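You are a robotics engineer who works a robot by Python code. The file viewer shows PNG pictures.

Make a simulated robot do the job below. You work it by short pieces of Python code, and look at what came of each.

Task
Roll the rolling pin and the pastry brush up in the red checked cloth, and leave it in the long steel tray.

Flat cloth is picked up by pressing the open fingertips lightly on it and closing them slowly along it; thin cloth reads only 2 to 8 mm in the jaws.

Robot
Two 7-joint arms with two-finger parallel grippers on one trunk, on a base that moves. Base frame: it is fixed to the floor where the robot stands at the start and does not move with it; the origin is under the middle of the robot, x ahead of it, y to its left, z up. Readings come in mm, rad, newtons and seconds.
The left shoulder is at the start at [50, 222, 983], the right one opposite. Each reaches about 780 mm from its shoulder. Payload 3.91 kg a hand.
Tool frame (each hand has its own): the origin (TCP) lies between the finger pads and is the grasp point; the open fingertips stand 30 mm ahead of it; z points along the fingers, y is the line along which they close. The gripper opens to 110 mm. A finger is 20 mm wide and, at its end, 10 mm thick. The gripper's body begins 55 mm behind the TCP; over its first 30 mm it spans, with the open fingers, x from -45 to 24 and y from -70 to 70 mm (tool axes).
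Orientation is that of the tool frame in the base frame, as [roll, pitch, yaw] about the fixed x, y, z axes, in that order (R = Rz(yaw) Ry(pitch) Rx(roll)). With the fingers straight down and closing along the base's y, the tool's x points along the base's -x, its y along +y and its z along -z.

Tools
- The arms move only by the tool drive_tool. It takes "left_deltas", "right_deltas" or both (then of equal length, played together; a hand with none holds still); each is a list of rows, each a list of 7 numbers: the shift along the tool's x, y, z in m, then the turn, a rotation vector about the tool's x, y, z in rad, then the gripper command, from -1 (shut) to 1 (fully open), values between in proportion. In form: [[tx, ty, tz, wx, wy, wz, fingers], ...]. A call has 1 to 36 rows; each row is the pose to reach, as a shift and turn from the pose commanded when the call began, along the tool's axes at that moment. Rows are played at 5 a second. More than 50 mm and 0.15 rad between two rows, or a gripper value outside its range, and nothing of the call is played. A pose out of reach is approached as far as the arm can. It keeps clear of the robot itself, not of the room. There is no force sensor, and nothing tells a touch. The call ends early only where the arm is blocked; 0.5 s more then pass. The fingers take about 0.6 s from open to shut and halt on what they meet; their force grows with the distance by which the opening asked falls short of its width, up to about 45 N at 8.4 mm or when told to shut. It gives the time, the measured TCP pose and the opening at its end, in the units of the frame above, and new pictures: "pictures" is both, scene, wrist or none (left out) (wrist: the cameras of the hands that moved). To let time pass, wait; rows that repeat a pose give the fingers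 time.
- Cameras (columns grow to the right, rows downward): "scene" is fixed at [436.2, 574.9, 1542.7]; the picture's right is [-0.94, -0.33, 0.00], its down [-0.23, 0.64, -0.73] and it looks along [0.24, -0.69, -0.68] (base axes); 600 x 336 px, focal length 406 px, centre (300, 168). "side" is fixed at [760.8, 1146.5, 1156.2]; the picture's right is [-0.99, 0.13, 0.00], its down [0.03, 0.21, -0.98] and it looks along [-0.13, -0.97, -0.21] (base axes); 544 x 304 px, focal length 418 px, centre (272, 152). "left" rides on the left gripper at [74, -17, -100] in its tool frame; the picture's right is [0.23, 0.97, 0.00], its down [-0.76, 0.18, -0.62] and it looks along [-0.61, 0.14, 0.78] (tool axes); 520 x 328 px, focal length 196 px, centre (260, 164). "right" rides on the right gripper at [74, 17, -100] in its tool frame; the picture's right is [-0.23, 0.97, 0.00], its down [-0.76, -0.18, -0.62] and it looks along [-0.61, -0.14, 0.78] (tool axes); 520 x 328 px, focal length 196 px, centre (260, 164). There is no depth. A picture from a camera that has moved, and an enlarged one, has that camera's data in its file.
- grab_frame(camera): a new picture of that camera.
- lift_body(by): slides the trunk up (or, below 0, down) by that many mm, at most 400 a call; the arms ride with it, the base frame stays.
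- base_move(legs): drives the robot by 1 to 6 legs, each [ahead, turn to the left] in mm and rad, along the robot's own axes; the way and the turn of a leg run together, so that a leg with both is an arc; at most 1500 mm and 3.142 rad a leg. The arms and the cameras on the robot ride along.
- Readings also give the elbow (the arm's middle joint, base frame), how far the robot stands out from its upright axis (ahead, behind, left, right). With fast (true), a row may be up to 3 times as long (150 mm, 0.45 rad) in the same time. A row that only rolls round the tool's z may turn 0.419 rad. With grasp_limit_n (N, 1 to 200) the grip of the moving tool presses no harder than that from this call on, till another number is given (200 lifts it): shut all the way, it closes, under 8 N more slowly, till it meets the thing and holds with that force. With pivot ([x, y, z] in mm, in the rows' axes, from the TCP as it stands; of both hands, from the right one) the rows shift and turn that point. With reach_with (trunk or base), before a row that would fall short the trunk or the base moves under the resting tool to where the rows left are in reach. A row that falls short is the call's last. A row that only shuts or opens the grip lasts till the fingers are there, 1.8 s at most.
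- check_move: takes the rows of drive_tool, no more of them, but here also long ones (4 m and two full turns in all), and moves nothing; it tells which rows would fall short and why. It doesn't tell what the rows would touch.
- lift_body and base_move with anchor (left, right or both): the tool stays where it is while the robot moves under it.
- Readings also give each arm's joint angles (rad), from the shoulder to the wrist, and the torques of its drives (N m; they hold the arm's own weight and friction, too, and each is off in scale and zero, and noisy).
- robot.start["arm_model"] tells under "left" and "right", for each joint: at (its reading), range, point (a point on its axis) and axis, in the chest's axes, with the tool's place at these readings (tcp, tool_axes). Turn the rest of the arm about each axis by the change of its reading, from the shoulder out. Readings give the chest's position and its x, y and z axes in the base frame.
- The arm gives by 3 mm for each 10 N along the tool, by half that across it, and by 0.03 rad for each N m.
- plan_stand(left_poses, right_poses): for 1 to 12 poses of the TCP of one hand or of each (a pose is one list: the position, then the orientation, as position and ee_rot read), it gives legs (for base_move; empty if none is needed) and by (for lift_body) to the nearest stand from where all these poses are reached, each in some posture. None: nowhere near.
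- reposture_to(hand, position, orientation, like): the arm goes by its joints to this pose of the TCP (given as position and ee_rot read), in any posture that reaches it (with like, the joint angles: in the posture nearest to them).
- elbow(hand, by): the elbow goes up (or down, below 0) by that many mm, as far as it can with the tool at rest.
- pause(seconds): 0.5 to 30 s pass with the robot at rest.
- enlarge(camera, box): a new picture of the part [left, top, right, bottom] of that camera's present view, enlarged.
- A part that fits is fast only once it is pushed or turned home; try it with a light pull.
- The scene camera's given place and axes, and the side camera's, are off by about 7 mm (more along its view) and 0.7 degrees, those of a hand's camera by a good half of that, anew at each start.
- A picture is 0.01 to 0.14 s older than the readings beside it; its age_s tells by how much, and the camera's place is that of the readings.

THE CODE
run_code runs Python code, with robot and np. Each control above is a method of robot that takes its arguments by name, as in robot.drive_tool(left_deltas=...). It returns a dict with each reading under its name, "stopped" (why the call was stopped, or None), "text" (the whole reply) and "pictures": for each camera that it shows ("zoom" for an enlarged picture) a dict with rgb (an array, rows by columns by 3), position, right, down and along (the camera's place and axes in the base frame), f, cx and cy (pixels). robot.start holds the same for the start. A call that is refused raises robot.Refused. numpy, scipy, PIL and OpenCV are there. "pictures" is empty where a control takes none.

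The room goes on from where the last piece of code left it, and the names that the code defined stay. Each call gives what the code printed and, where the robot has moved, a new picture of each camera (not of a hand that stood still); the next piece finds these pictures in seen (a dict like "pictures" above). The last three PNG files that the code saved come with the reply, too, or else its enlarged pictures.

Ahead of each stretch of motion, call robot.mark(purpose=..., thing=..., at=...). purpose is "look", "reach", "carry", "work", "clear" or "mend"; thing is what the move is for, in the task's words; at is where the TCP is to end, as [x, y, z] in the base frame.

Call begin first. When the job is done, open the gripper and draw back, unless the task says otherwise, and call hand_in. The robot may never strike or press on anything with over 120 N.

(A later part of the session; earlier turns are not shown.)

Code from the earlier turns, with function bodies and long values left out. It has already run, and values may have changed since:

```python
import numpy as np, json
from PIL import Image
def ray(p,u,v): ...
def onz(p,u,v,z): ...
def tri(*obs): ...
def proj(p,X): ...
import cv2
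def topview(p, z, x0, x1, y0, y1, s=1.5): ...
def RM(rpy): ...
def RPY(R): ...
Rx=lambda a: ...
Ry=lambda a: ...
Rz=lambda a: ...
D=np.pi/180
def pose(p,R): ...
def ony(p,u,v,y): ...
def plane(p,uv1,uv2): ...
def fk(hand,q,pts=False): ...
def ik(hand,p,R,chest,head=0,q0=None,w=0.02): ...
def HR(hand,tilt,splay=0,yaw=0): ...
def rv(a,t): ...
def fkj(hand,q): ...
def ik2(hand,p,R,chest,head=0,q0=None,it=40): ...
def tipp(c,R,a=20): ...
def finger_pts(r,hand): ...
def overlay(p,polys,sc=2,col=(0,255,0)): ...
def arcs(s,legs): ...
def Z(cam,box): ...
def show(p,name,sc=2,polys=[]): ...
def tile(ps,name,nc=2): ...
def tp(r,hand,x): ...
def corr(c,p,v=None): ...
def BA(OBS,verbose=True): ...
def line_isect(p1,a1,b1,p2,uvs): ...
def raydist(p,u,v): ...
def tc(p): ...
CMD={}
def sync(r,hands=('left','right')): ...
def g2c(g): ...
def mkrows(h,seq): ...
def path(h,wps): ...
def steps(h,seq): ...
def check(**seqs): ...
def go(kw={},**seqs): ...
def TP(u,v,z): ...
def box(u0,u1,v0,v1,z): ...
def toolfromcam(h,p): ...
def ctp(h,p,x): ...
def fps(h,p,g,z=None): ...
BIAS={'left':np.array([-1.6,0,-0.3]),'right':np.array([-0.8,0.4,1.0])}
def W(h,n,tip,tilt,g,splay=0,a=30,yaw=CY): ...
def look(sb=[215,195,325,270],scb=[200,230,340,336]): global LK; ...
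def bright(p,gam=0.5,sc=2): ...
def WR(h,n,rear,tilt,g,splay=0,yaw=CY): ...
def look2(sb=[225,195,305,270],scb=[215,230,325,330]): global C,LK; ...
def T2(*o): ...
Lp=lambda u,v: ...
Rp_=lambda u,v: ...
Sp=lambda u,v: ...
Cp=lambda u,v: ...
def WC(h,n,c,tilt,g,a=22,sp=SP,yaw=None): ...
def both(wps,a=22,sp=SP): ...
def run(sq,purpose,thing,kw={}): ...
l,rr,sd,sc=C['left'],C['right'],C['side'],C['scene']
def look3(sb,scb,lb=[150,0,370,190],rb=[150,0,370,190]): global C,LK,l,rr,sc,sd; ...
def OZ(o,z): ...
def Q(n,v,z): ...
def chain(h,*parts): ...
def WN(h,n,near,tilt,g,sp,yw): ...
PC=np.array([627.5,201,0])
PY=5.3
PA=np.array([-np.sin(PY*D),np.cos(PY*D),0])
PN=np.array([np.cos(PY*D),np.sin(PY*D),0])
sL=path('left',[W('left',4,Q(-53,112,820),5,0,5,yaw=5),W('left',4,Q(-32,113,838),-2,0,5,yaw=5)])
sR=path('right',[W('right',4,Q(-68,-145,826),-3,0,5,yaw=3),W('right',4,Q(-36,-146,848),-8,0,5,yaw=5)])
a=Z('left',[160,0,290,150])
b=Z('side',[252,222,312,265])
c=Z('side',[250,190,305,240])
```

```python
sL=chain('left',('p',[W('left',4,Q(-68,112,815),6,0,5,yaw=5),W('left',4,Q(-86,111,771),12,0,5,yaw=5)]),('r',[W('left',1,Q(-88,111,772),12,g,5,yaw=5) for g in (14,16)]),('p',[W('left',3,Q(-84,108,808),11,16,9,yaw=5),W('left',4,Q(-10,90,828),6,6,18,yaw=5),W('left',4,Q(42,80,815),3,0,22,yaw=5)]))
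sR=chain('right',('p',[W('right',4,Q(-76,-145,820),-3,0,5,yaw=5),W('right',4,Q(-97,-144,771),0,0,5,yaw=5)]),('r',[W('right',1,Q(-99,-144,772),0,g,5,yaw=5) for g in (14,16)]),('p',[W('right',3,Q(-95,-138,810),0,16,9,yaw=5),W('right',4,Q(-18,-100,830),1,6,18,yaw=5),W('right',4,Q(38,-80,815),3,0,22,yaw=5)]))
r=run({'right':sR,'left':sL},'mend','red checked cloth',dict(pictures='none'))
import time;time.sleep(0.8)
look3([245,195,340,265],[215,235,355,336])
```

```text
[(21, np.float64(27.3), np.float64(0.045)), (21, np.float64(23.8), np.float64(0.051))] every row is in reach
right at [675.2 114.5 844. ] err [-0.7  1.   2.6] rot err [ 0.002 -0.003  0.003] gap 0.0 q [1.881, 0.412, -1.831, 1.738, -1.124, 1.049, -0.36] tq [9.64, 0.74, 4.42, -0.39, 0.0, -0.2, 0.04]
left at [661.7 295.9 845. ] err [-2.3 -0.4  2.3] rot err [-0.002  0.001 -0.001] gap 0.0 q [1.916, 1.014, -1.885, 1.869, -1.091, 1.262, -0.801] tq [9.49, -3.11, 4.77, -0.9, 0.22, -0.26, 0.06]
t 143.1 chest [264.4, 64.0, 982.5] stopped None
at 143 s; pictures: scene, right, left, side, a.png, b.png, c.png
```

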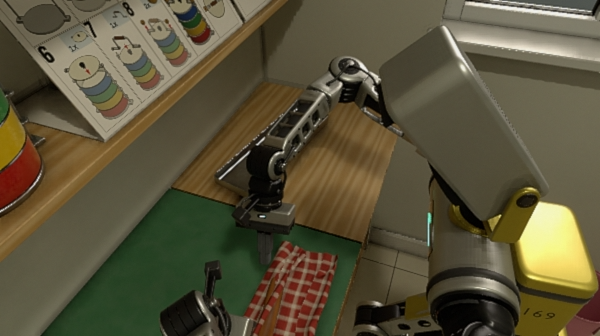

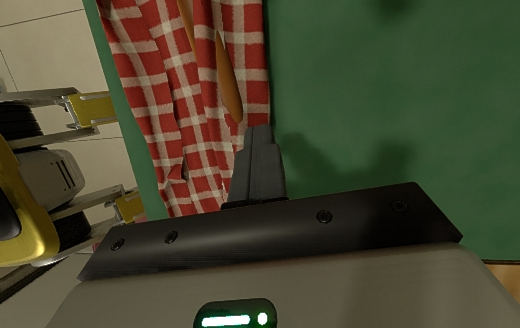

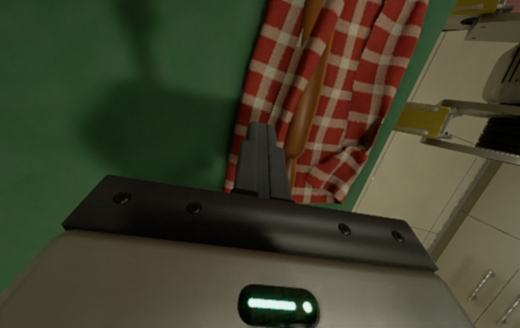

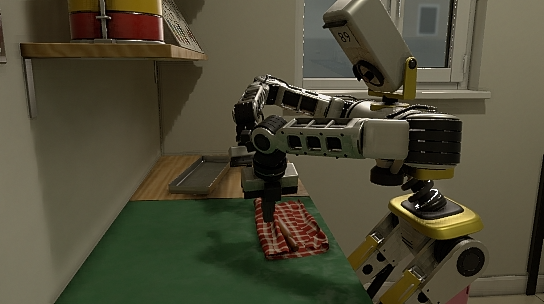

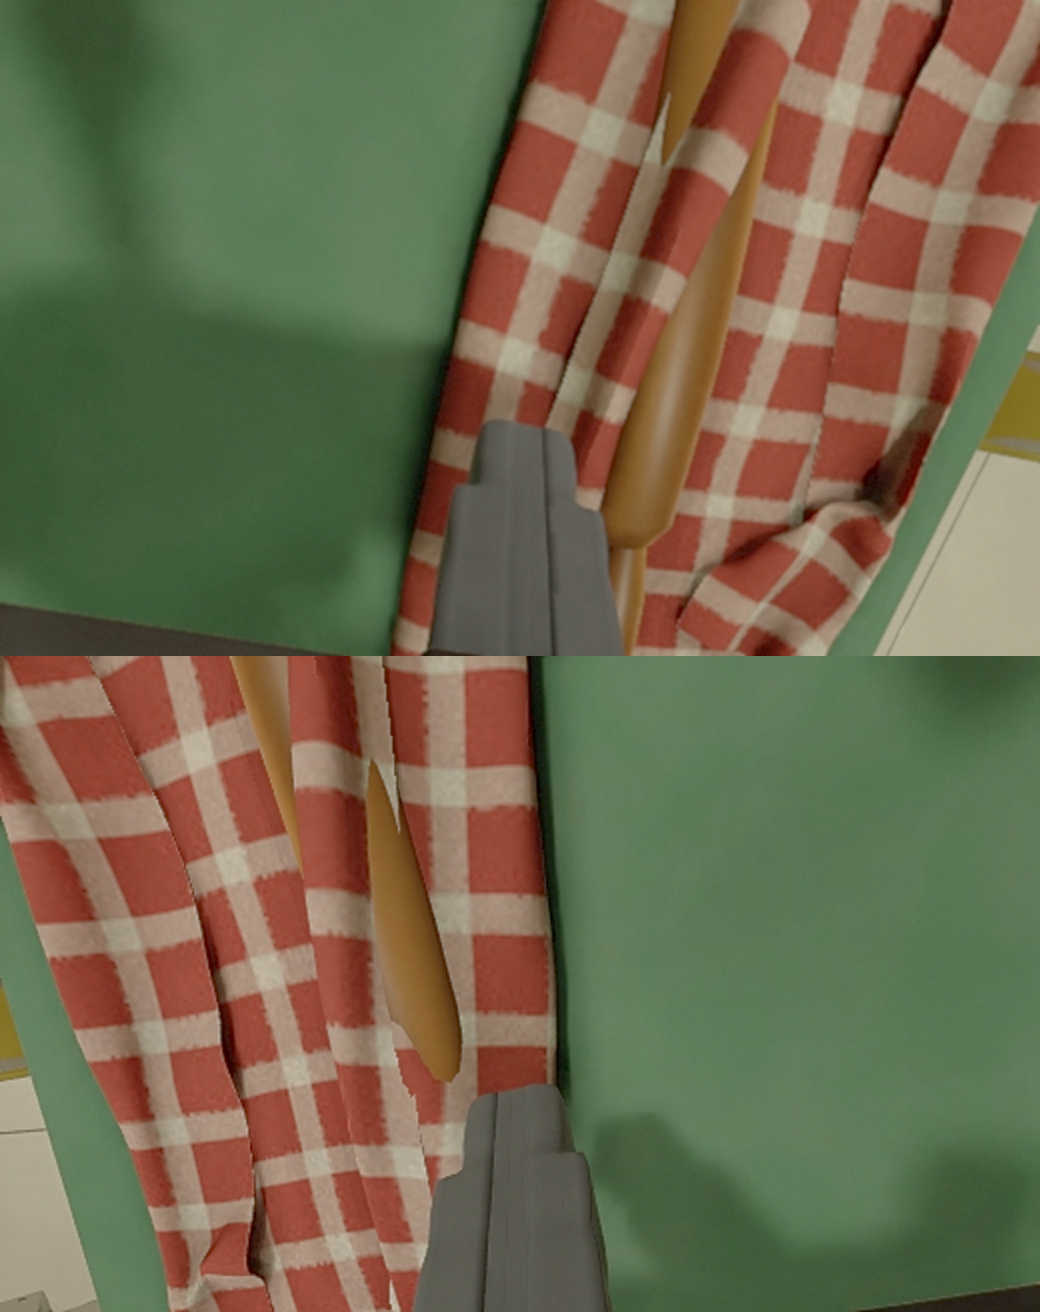

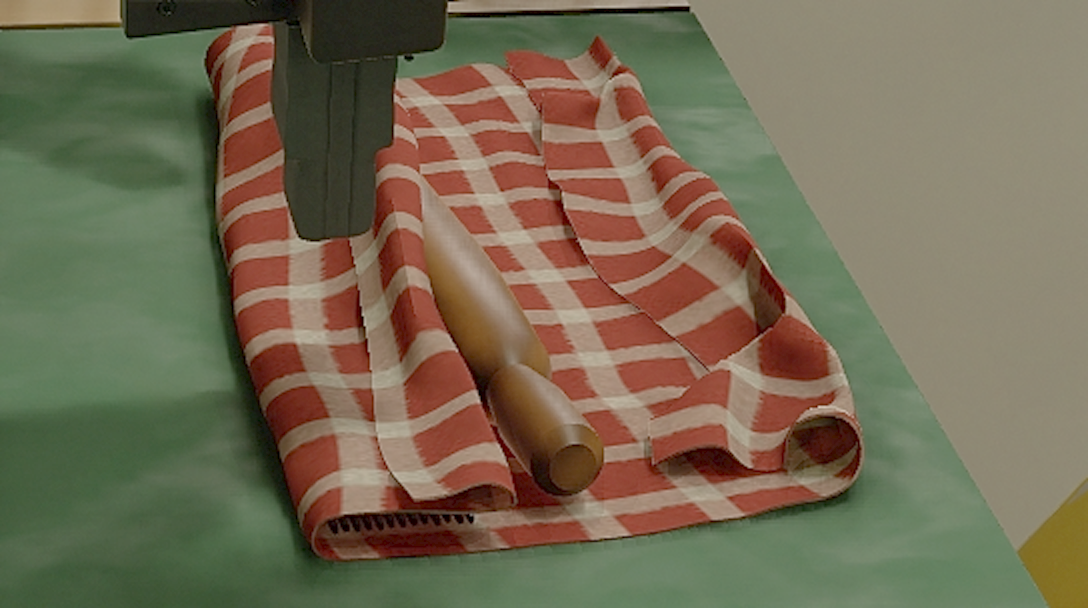

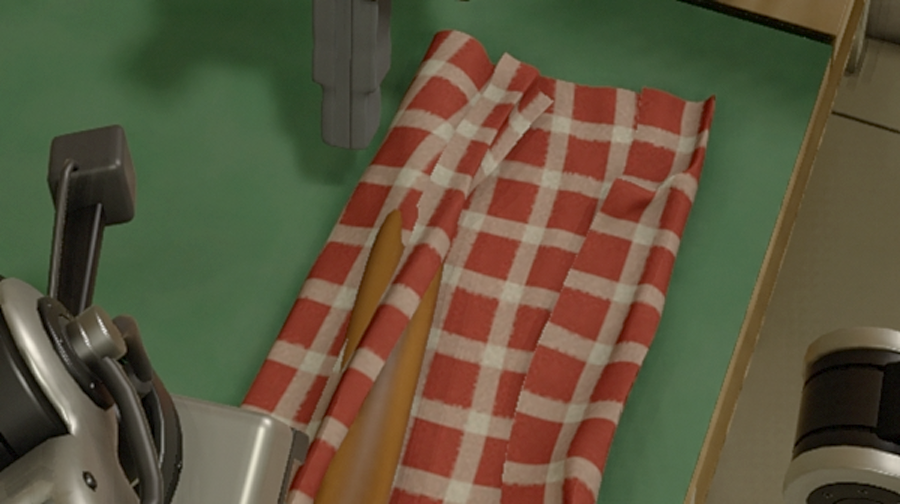

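```python
def nv(p): p=np.array(p);return np.round([(p-PC)@PN,(p-PC)@PA,p[2]],1)
print('pin L end',nv(OZ(Sp(574,466),774)),OZ(Sp(574,466),774))
print('patch tip L',T2(Lp(664,163),Rp_(373,760)),'hem tip',T2(Lp(668,93),Rp_(399,832)),'patch tip R',T2(Rp_(450,1080),Cp(398,208)))
# hem edge at the left, matched by stripes
for a,b in (((560,392),(371,378)),((608,262),(363,318))):
    p=T2(Lp(*a),Sp(*b));print('edge',p,nv(p[0]))
for z in (772,780,788,796):
    print(z,'L edge',[nv(OZ(Lp(*uv),z))[:2].tolist() for uv in ((550,420),(580,335),(612,245),(645,150))],'L fold',[nv(OZ(Lp(*uv),z))[:2].tolist() for uv in ((603,510),(640,385),(690,280),(735,190))])
    print(z,'R edge',[nv(OZ(Rp_(*uv),z))[:2].tolist() for uv in ((430,1180),(415,1098),(400,830),(385,680))],'C edge',[nv(OZ(Cp(*uv),z))[:2].tolist() for uv in ((505,53),(465,115),(432,170),(340,365),(315,430))],'R fold',[nv(OZ(Rp_(*uv),z))[:2].tolist() for uv in ((365,1230),(335,1060),(305,900),(292,750))])
    print(z,'far outline L',[nv(OZ(Lp(*uv),z))[:2].tolist() for uv in ((398,630),(440,400),(485,220),(540,30))],'R',[nv(OZ(Rp_(*uv),z))[:2].tolist() for uv in ((555,1050),(548,900),(530,680))])
    print(z,'S edge',[nv(OZ(Sp(*uv),z))[:2].tolist() for uv in ((413,502),(378,440),(371,378),(363,318),(352,245))])
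```

```text
pin L end [ -3.4 149.6 774. ] [610.3 349.6 774. ]
patch tip L (array([642.8, 210.1, 785.1]), [0.8, 0.8]) hem tip (array([645.9, 195. , 782.4]), [0.4, 0.4]) patch tip R (array([650.1, 134.3, 786.6]), [0.8, 0.8])
edge (array([647.3, 268.2, 763.2]), [1.5, 1.5]) [ 25.9  65.1 763.2]
edge (array([644.8, 231. , 764.1]), [1.2, 1.2]) [ 20.   28.3 764.1]
772 L edge [[27.2, 73.2], [23.9, 49.3], [20.5, 25.4], [17.4, 1.9]] L fold [[5.9, 96.0], [3.8, 58.8], [-2.9, 29.2], [-9.0, 5.2]]
772 R edge [[-0.2, -96.0], [1.7, -71.6], [16.0, -4.3], [21.2, 27.9]] C edge [[-5.4, -168.4], [3.6, -131.1], [10.1, -100.0], [21.2, -2.6], [22.3, 26.1]] R fold [[-24.8, -107.7], [-18.8, -56.2], [-14.3, -13.9], [-6.8, 20.1]]
772 far outline L [[59.8, 142.9], [58.5, 73.7], [54.6, 27.0], [49.3, -16.7]] R [[44.2, -66.8], [50.0, -29.5], [55.6, 18.1]]
772 S edge [[37.9, 156.1], [38.4, 121.2], [31.9, 84.9], [25.4, 46.9], [17.2, -3.9]]
780 L edge [[28.7, 72.8], [25.5, 49.8], [22.3, 27.0], [19.3, 4.4]] L fold [[8.3, 94.5], [6.4, 59.0], [-0.2, 30.5], [-5.9, 7.7]]
780 R edge [[2.5, -94.4], [4.4, -71.0], [18.0, -6.6], [22.9, 24.2]] C edge [[-7.0, -162.7], [1.9, -125.7], [8.4, -94.8], [19.3, 1.5], [20.4, 29.8]] R fold [[-21.1, -105.7], [-15.4, -56.3], [-11.1, -15.8], [-3.8, 16.8]]
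780 far outline L [[59.9, 139.5], [58.7, 73.2], [55.0, 28.4], [49.8, -13.5]] R [[45.1, -66.4], [50.6, -30.8], [55.9, 15.0]]
780 S edge [[41.8, 172.3], [42.2, 138.0], [35.9, 102.5], [29.7, 65.2], [21.5, 15.6]]
788 L edge [[30.2, 72.2], [27.2, 50.3], [24.0, 28.5], [21.1, 6.9]] L fold [[10.6, 93.1], [8.8, 59.0], [2.6, 31.9], [-3.0, 10.0]]
788 R edge [[5.2, -92.9], [6.9, -70.5], [20.1, -8.9], [24.7, 20.6]] C edge [[-8.5, -156.8], [0.3, -120.2], [6.6, -89.7], [17.5, 5.6], [18.7, 33.6]] R fold [[-17.3, -103.6], [-11.9, -56.5], [-7.8, -17.8], [-0.9, 13.5]]
788 far outline L [[60.0, 136.1], [58.9, 72.7], [55.3, 29.8], [50.4, -10.2]] R [[45.9, -66.1], [51.2, -32.1], [56.3, 11.7]]
788 S edge [[45.7, 188.4], [46.1, 154.9], [40.0, 120.2], [33.8, 83.7], [25.8, 35.1]]
796 L edge [[31.7, 71.8], [28.8, 50.9], [25.8, 29.9], [23.1, 9.4]] L fold [[13.0, 91.7], [11.3, 59.2], [5.3, 33.3], [0.0, 12.3]]
796 R edge [[7.9, -91.4], [9.6, -70.0], [22.1, -11.2], [26.5, 16.9]] C edge [[-10.1, -150.9], [-1.4, -114.8], [4.9, -84.5], [15.7, 9.7], [16.8, 37.4]] R fold [[-13.7, -101.7], [-8.4, -56.7], [-4.5, -19.7], [2.1, 10.1]]
796 far outline L [[60.2, 132.8], [59.1, 72.1], [55.7, 31.3], [51.0, -6.9]] R [[46.7, -65.9], [51.8, -33.2], [56.6, 8.5]]
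796 S edge [[49.6, 204.5], [50.1, 171.8], [44.0, 137.8], [37.9, 102.1], [30.2, 54.5]]
at 143 s; pictures: none, as the robot has not moved
```

```python
def SC(n_rows,n,z,v=88,tilt=0,sp=22): return W('left',n_rows,Q(n+10,v,z+10*np.sin(sp*D)),tilt,0,sp,yaw=6)
sL=path('left',[SC(5,42,774.5),SC(3,22,775.5),SC(2,14,785),SC(2,4,792),SC(2,-10,793),SC(3,-27,792)])
r=run({'left':sL},'mend','red checked cloth',dict(pictures='none'))
time.sleep(0.8)
look3([245,195,340,265],[215,235,355,336])
```

```text
[(17, np.float64(11.4), np.float64(0.016))] every row is in reach
left at [601.8 297.9 823.4] err [-1.1 -0.7 -0.1] rot err [ 0.005  0.001 -0.003] gap 0.0 q [1.969, 1.199, -1.958, 2.164, -1.225, 1.175, -0.681] tq [7.39, -2.52, 4.4, -0.35, 0.17, -0.29, 0.04]
t 146.8 chest [264.3, 64.1, 982.8] stopped None
at 147 s; pictures: scene, left, side, a.png, b.png, c.png
```

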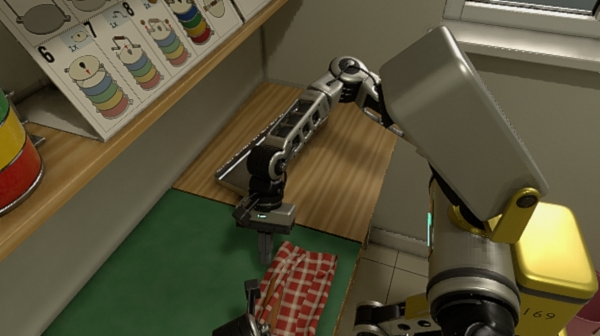

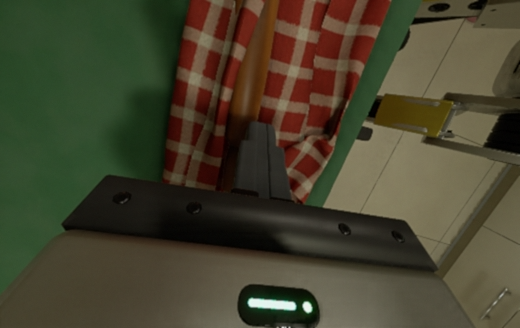

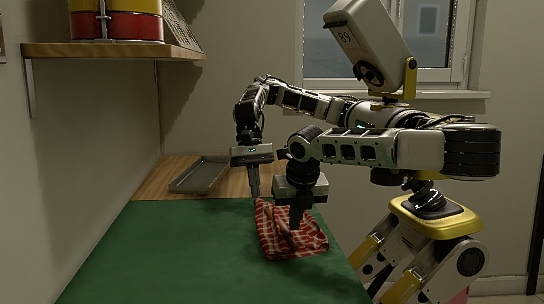

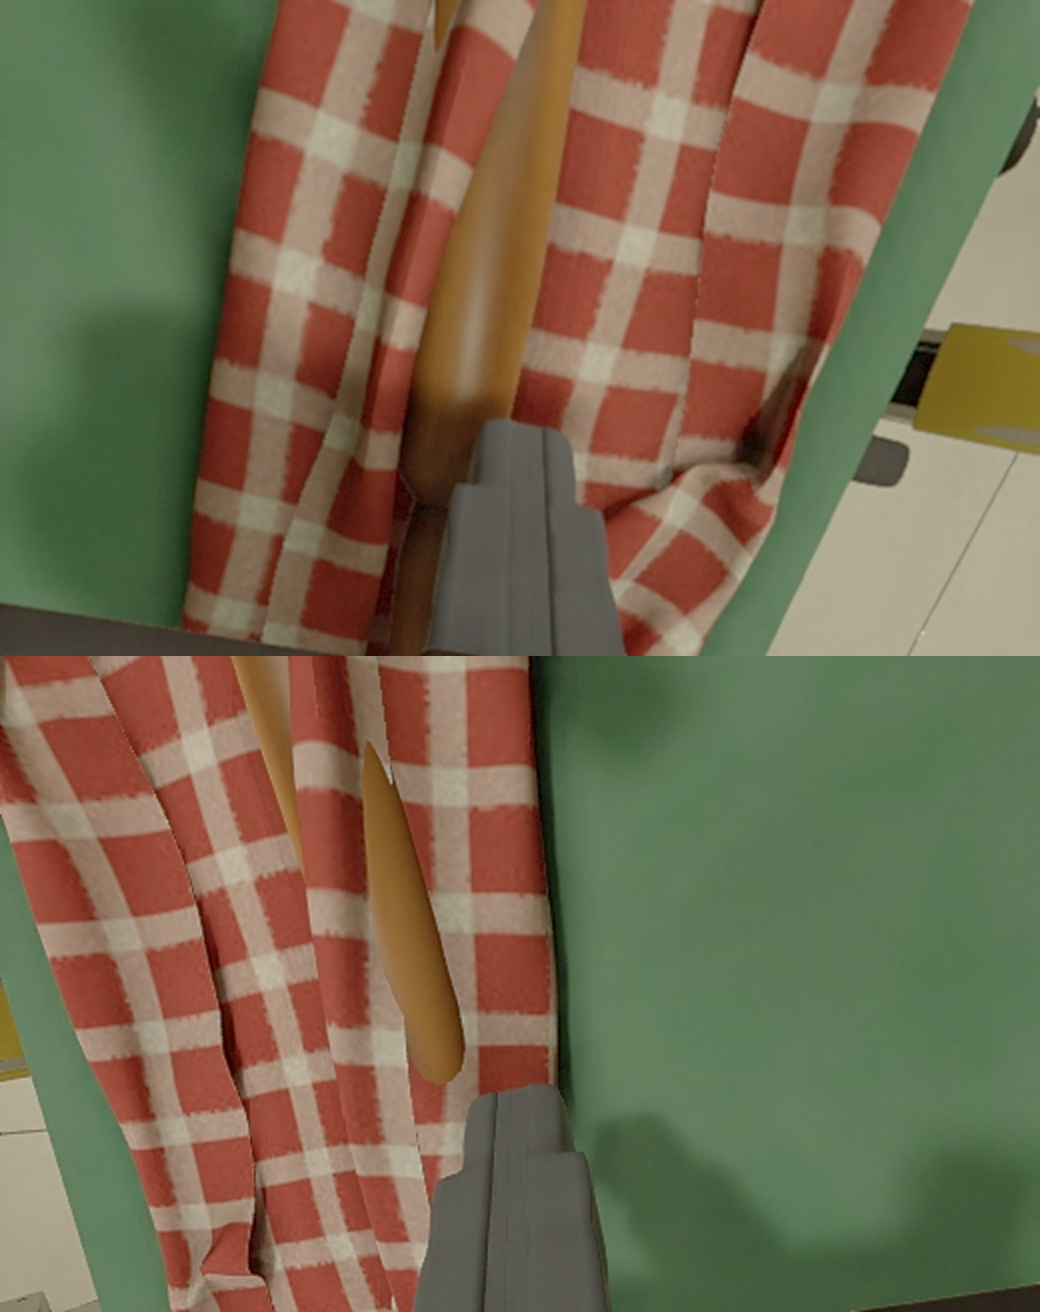

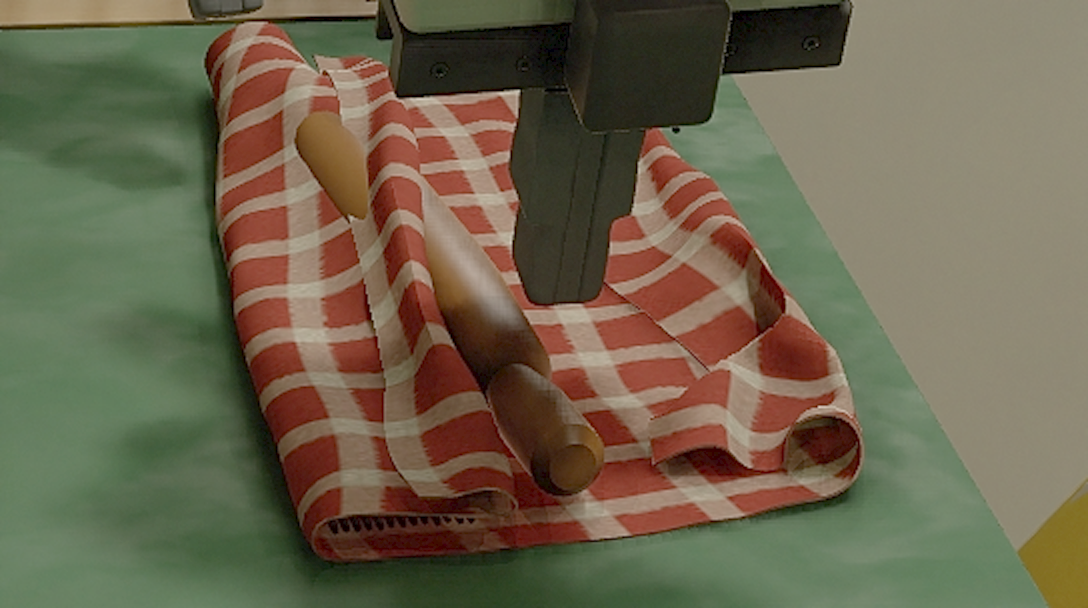

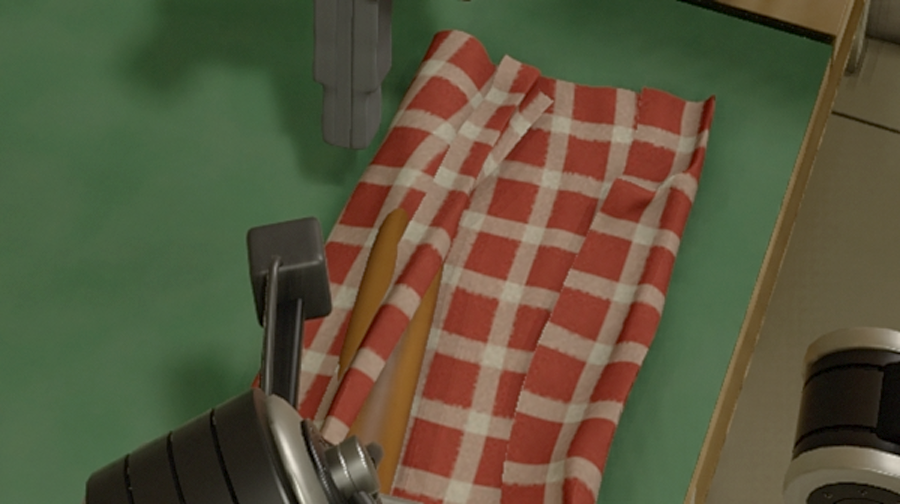

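```python
def onv(o,v):
    p,u,w,k,off=o;oo,d=ray(p,u/k,(w-off)/k);t=(v-(oo-PC)@PA)/(d@PA);return nv(oo+t*d)
# stripe crossings on the hem (outer side of the loop), matched between cameras
pairs=[(Lp(478,22),Rp_(318,752),Cp(375,362)),(Lp(425,170),Cp(345,417)),(Rp_(335,915),Cp(402,297)),(Rp_(345,1042),Cp(432,243))]
for o in pairs:
    p=T2(*o);print(nv(p[0]),p[1])
a=Z('left',[215,0,285,90]);b=Z('right',[195,0,275,130]);c=Z('side',[266,202,294,250])
Image.fromarray(np.vstack([bright(a,0.6),bright(b,0.6)])).save('a.png');Image.fromarray(bright(c,0.5)).save('b.png')
print('bristles',nv(OZ(Sp(330,525),766)),nv(OZ(Sp(475,518),766)))
ims=[]
for pic in (l,rr,sd):
    polys=[[Q(1.6-0.033*v+r_*np.cos(t),v,776+r_*np.sin(t)) for t in np.linspace(0,2*np.pi,24)] for v,r_ in ((7,17),(37,16.7),(67,15.8),(-53,16.3),(147,9))]
    ims.append(cv2.resize(overlay(pic,polys),(1040,620)))
Image.fromarray(np.vstack(ims)).save('c.png')
```

```text
[  6.1   8.1 794.1] [3.2, 1.5, 4.6]
[  7.4  39.7 813. ] [4.2, 4.2]
[  1.  -24.7 794.7] [0.4, 0.4]
[ -4.6 -52.6 793.9] [0.7, 0.7]
bristles [ 56.9 151.6 766. ] [ 22.5 155.4 766. ]
at 147 s; pictures: a.png, b.png, c.png
```

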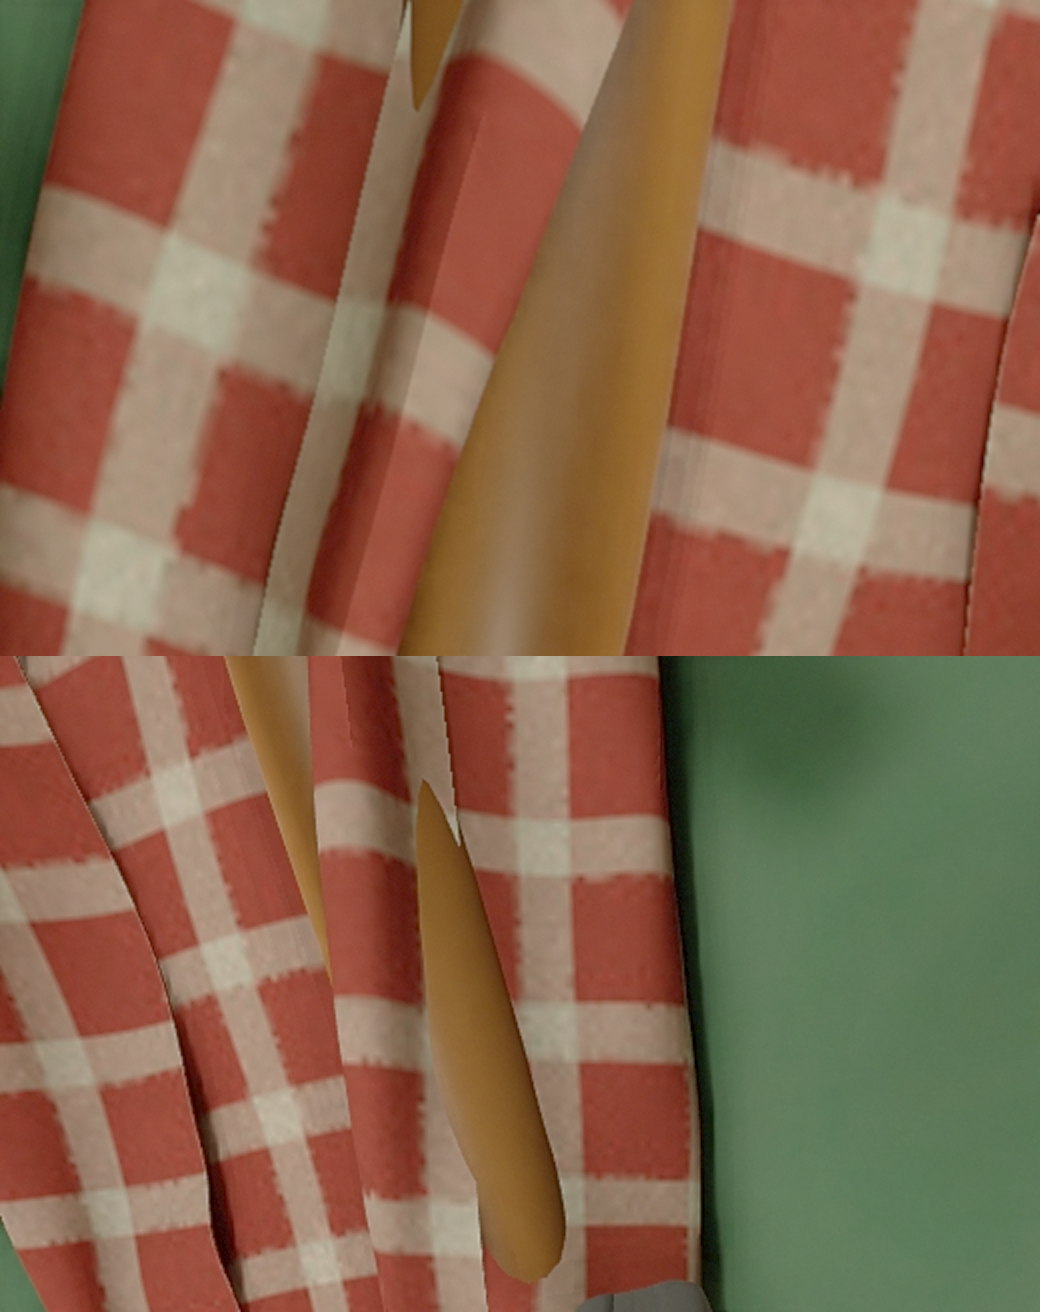

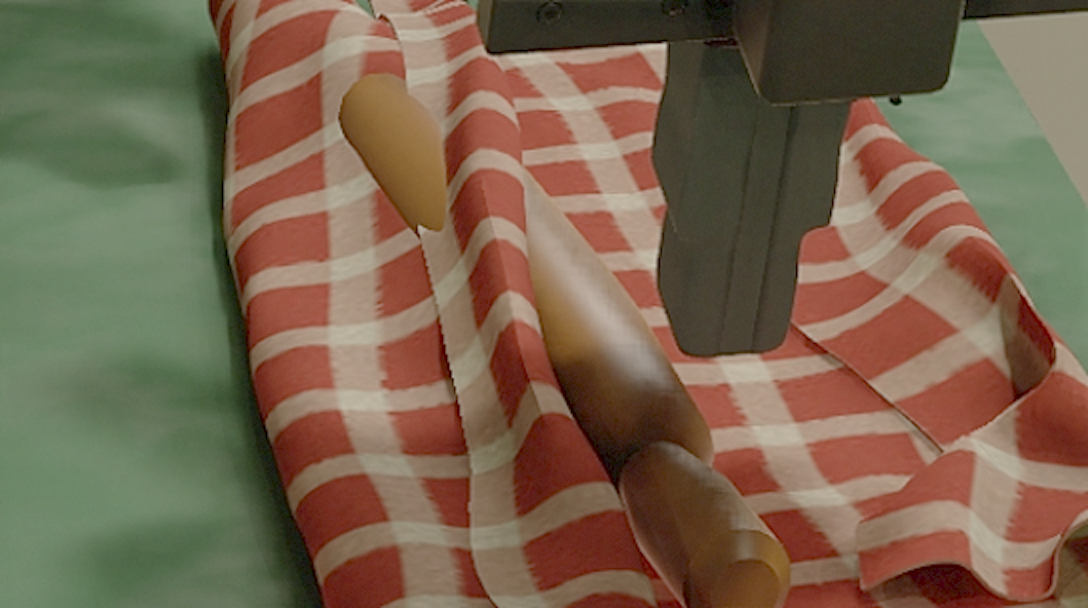

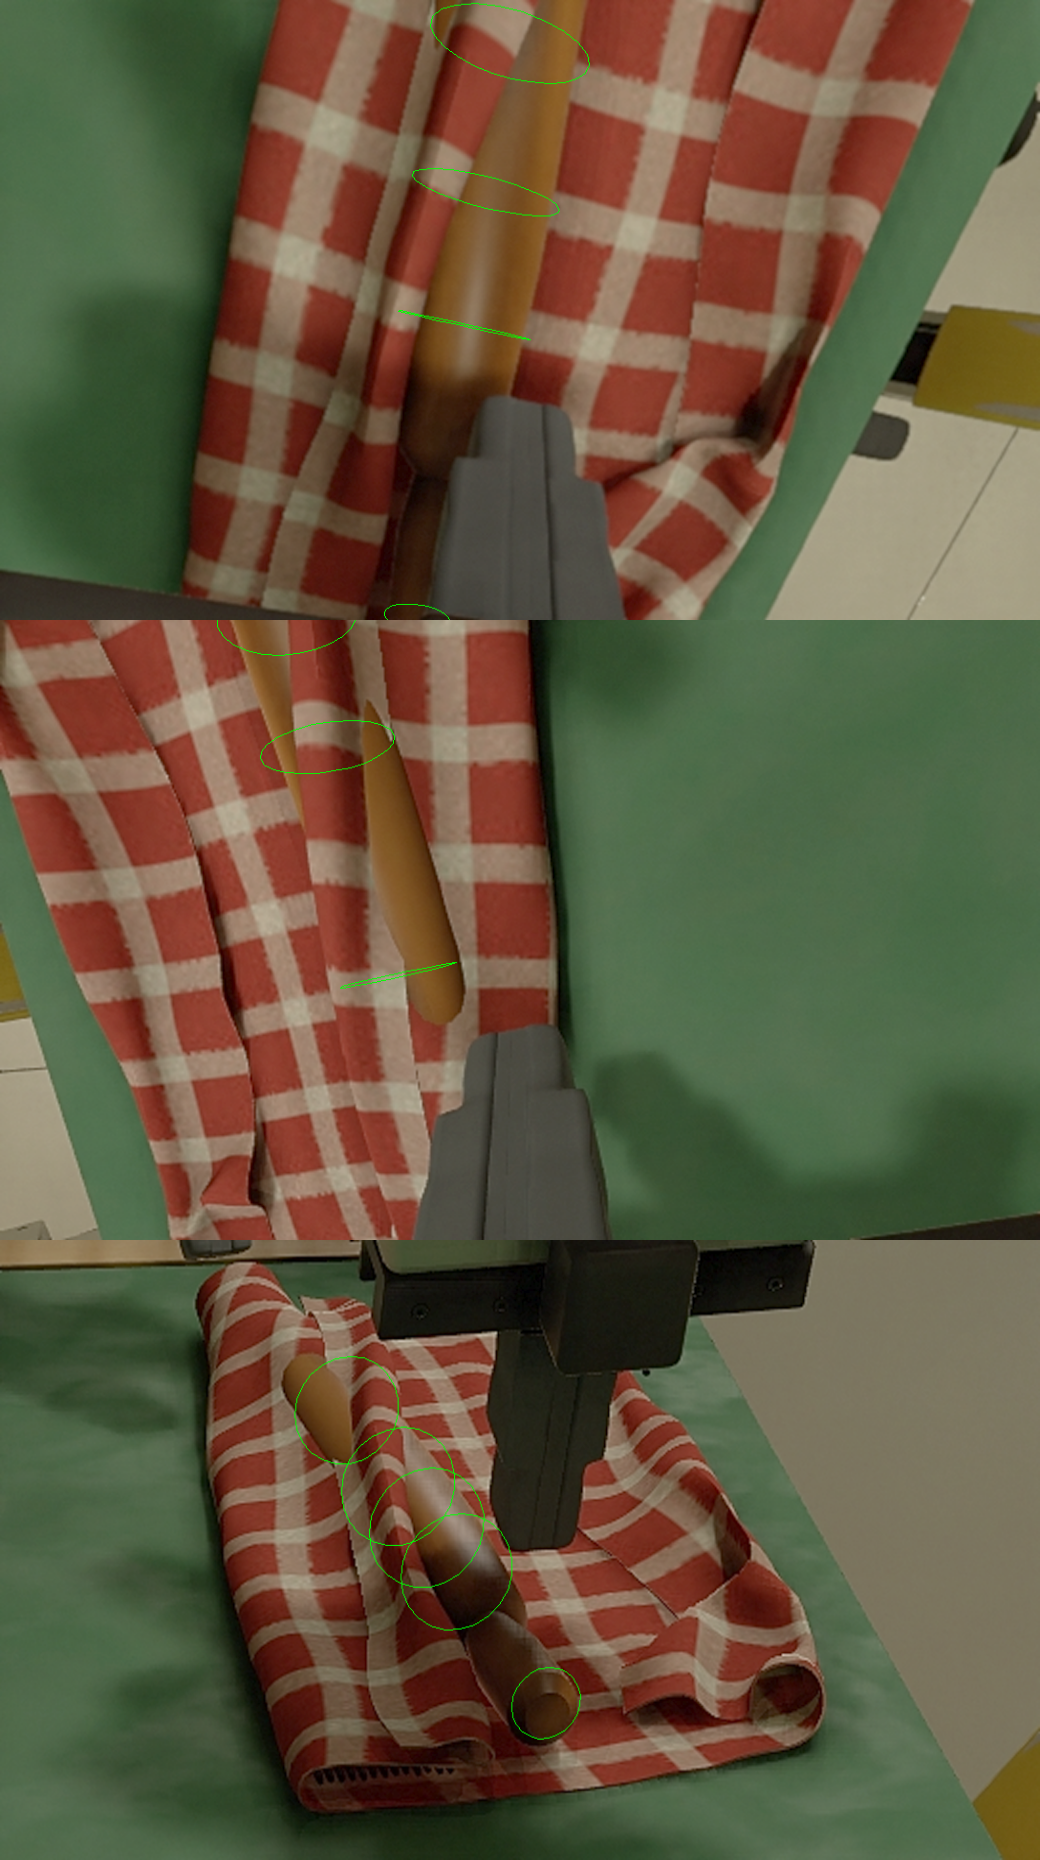

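```python
sL=path('left',[W('left',3,Q(-12,110,808),0,18,16,yaw=6),W('left',6,Q(20,165,802),0,44,0,yaw=5)])
sR=path('right',[W('right',9,Q(-18,-160,806),0,44,0,yaw=5)])
r=run({'right':sR,'left':sL},'mend','red checked cloth',dict(pictures='none'))
look3([245,195,340,265],[255,235,345,290],[190,40,330,180],[190,40,330,180])
```

```text
[(9, np.float64(14.9), np.float64(0.064)), (9, np.float64(12.7), np.float64(0.062))] every row is in reach
right at [626.2  39.6 835.5] err [ 1.1 -0.1  0.9] rot err [ 0.    -0.004 -0.004] gap 44.0 q [2.061, 0.417, -1.95, 1.995, -1.218, 1.251, -0.133] tq [8.02, -0.37, 3.54, -1.12, -0.07, 0.06, 0.01]
left at [632.8 367.1 831.1] err [-1.  -0.4 -0.8] rot err [-0.001  0.002  0.001] gap 44.4 q [2.04, 1.079, -2.007, 2.004, -1.381, 1.468, -0.703] tq [8.44, -3.06, 4.66, -0.74, 0.04, -0.06, 0.06]
t 149.4 chest [263.6, 64.8, 983.7] stopped None
at 149 s; pictures: scene, right, left, side, a.png, b.png, c.png
```

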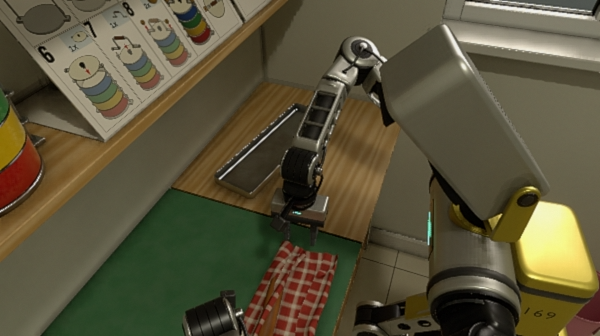

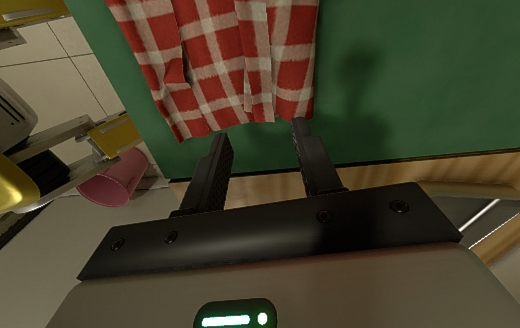

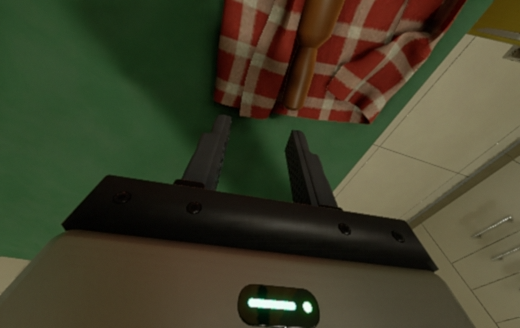

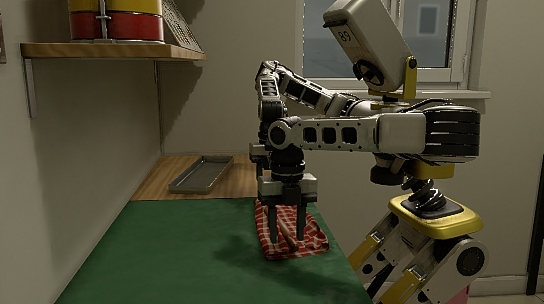

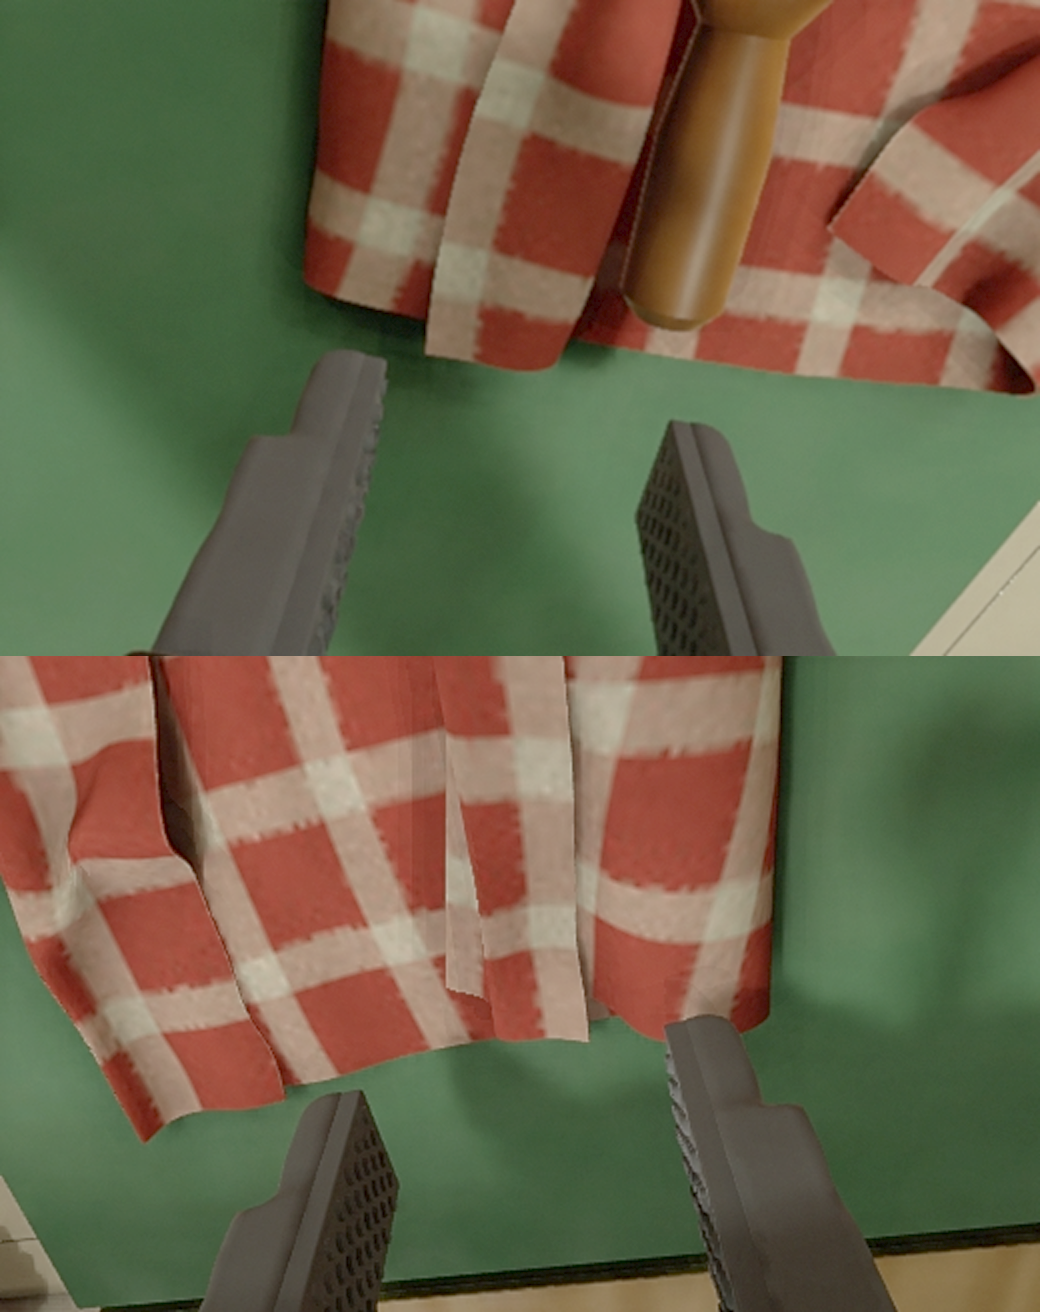

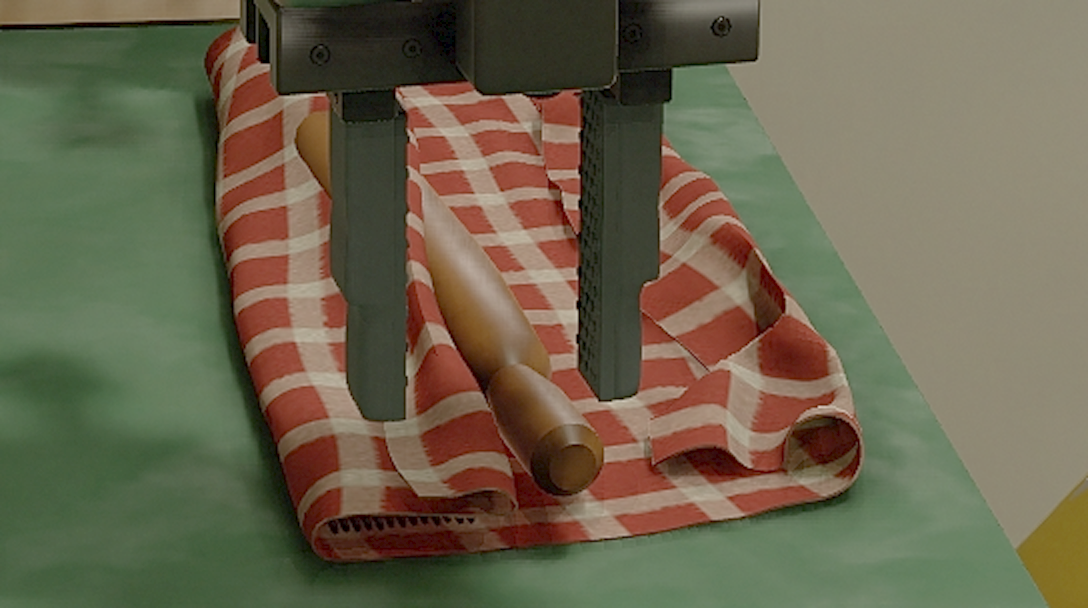

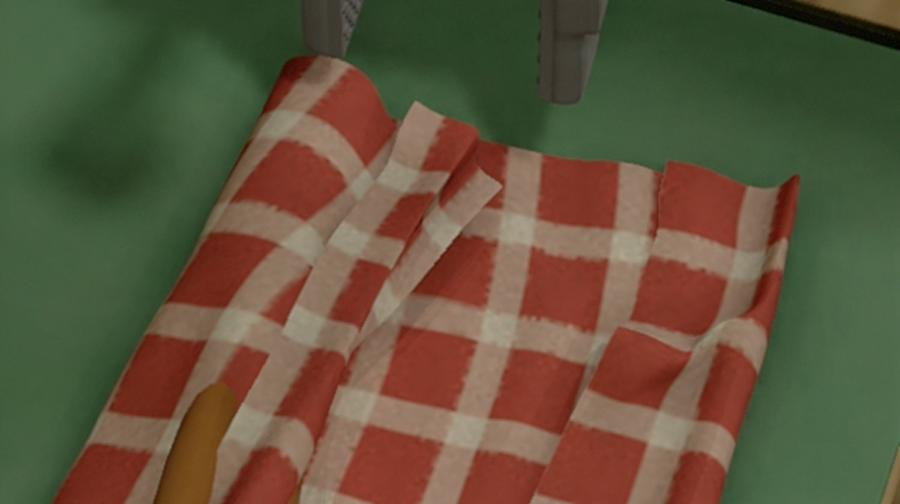

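```python
def S(*o): p=T2(*o);return nv(p[0]),p[1]
print('L hem corner',S(Lp(427,352),Sp(416,497)),'L fold',S(Lp(556,362),Sp(513,500)),'L far fold',S(Lp(306,282),Sp(312,535)),'pin end',S(Lp(672,312),Sp(574,466)))
print('R hem corner',S(Rp_(587,1041),Cp(416,101)),'R hem bend',S(Rp_(495,1039),Cp(477,128)),'R crease',S(Rp_(447,988),Cp(502,185)),'R far loop',S(Rp_(715,1020),Cp(330,58)),'valley',S(Rp_(608,1017),Cp(396,121)))
print('R base edge',S(Rp_(450,1042),Cp(527,150)))
print('near R corner',S(Rp_(283,1099),Cp(667,161)),'near R fold',S(Rp_(146,1141),Cp(799,176)))
print('near L corner',S(Lp(830,228),Sp(651,462)))
```

```text
L hem corner (array([ 38.3, 164.4, 777.3]), [0.8, 0.8]) L fold (array([ 14.6, 162.9, 773.5]), [0.7, 0.7]) L far fold (array([ 62.1, 160. , 768. ]), [0.9, 0.9]) pin end (array([ -3.7, 149.2, 773.9]), [0.3, 0.3])
R hem corner (array([  -5.9, -169.5,  769.5]), [0.1, 0.1]) R hem bend (array([ -23.1, -163.6,  771.7]), [0.2, 0.2]) R crease (array([ -31.3, -155.7,  761.2]), [0.1, 0.1]) R far loop (array([  15.8, -162.7,  787.9]), [1.6, 1.6]) valley (array([  -0.8, -170. ,  759.4]), [0.5, 0.5])
R base edge (array([ -34.6, -168.1,  759.8]), [0.3, 0.3])
near R corner (array([ -70.4, -168.1,  767.6]), [0.3, 0.3]) near R fold (array([-103. , -170.4,  768.6]), [0.1, 0.1])
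near L corner (array([-28.7, 131.7, 764.5]), [0.4, 0.4])
at 149 s; pictures: none, as the robot has not moved
```

```python
def WF(h,n_rows,n,v,z,tilt,g,sp=0,cmd=None):
    w=W(h,n_rows,Q(n-g/2*np.cos(tilt*D),v,z+g/2*np.sin(tilt*D)),tilt,g,sp,yaw=PY)
    return w
sL=chain('left',('p',[WF('left',4,47,166,788,22,40),WF('left',3,43,166,769,25,40)]),('r',[WF('left',1,n,166,z,25,g) for n,z,g in ((39,769,36),(34,769,30),(30,769,24),(27,769.2,18),(25,769.5,12),(24,769.8,6),(23,770,0),(23,770,0),(23,770,0))]),('p',[WF('left',3,20,166,786,20,0)]))
sR=chain('right',('p',[WF('right',4,9,-162,790,22,40),WF('right',3,0,-162,766,25,40)]),('r',[WF('right',1,n,-162,z,25,g) for n,z,g in ((-4,766,36),(-8,766,30),(-12,766,24),(-15,766,18),(-17,766,12),(-18,766.2,6),(-19,766.5,0),(-19,766.5,0),(-19,766.5,0))]),('p',[WF('right',3,-20,-162,784,20,0)]))
r=run({'right':sR,'left':sL},'mend','red checked cloth',dict(pictures='none'))
time.sleep(0.5)
look3([245,195,340,265],[255,235,345,290],[190,40,330,180],[190,40,330,180])
```

```text
[(19, np.float64(11.0), np.float64(0.13)), (19, np.float64(8.6), np.float64(0.13))] every row is in reach
right at [633.   39.5 813.1] err [-0.5  1.   2.3] rot err [ 0.003 -0.003 -0.003] gap 1.9 q [1.885, 0.38, -1.939, 1.714, -0.976, 1.415, -0.401] tq [8.76, -0.38, 4.15, -0.82, 0.3, 0.26, -0.03]
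left at [642.4 370.8 813.5] err [-1.5  1.3 -0.6] rot err [-0.001  0.    -0.001] gap 1.7 q [1.901, 0.895, -2.0, 1.676, -1.154, 1.651, -0.862] tq [10.67, -2.74, 4.54, -1.05, 0.28, 0.27, -0.01]
t 153.6 chest [264.0, 64.0, 985.0] stopped None
at 154 s; pictures: scene, right, left, side, a.png, b.png, c.png
```

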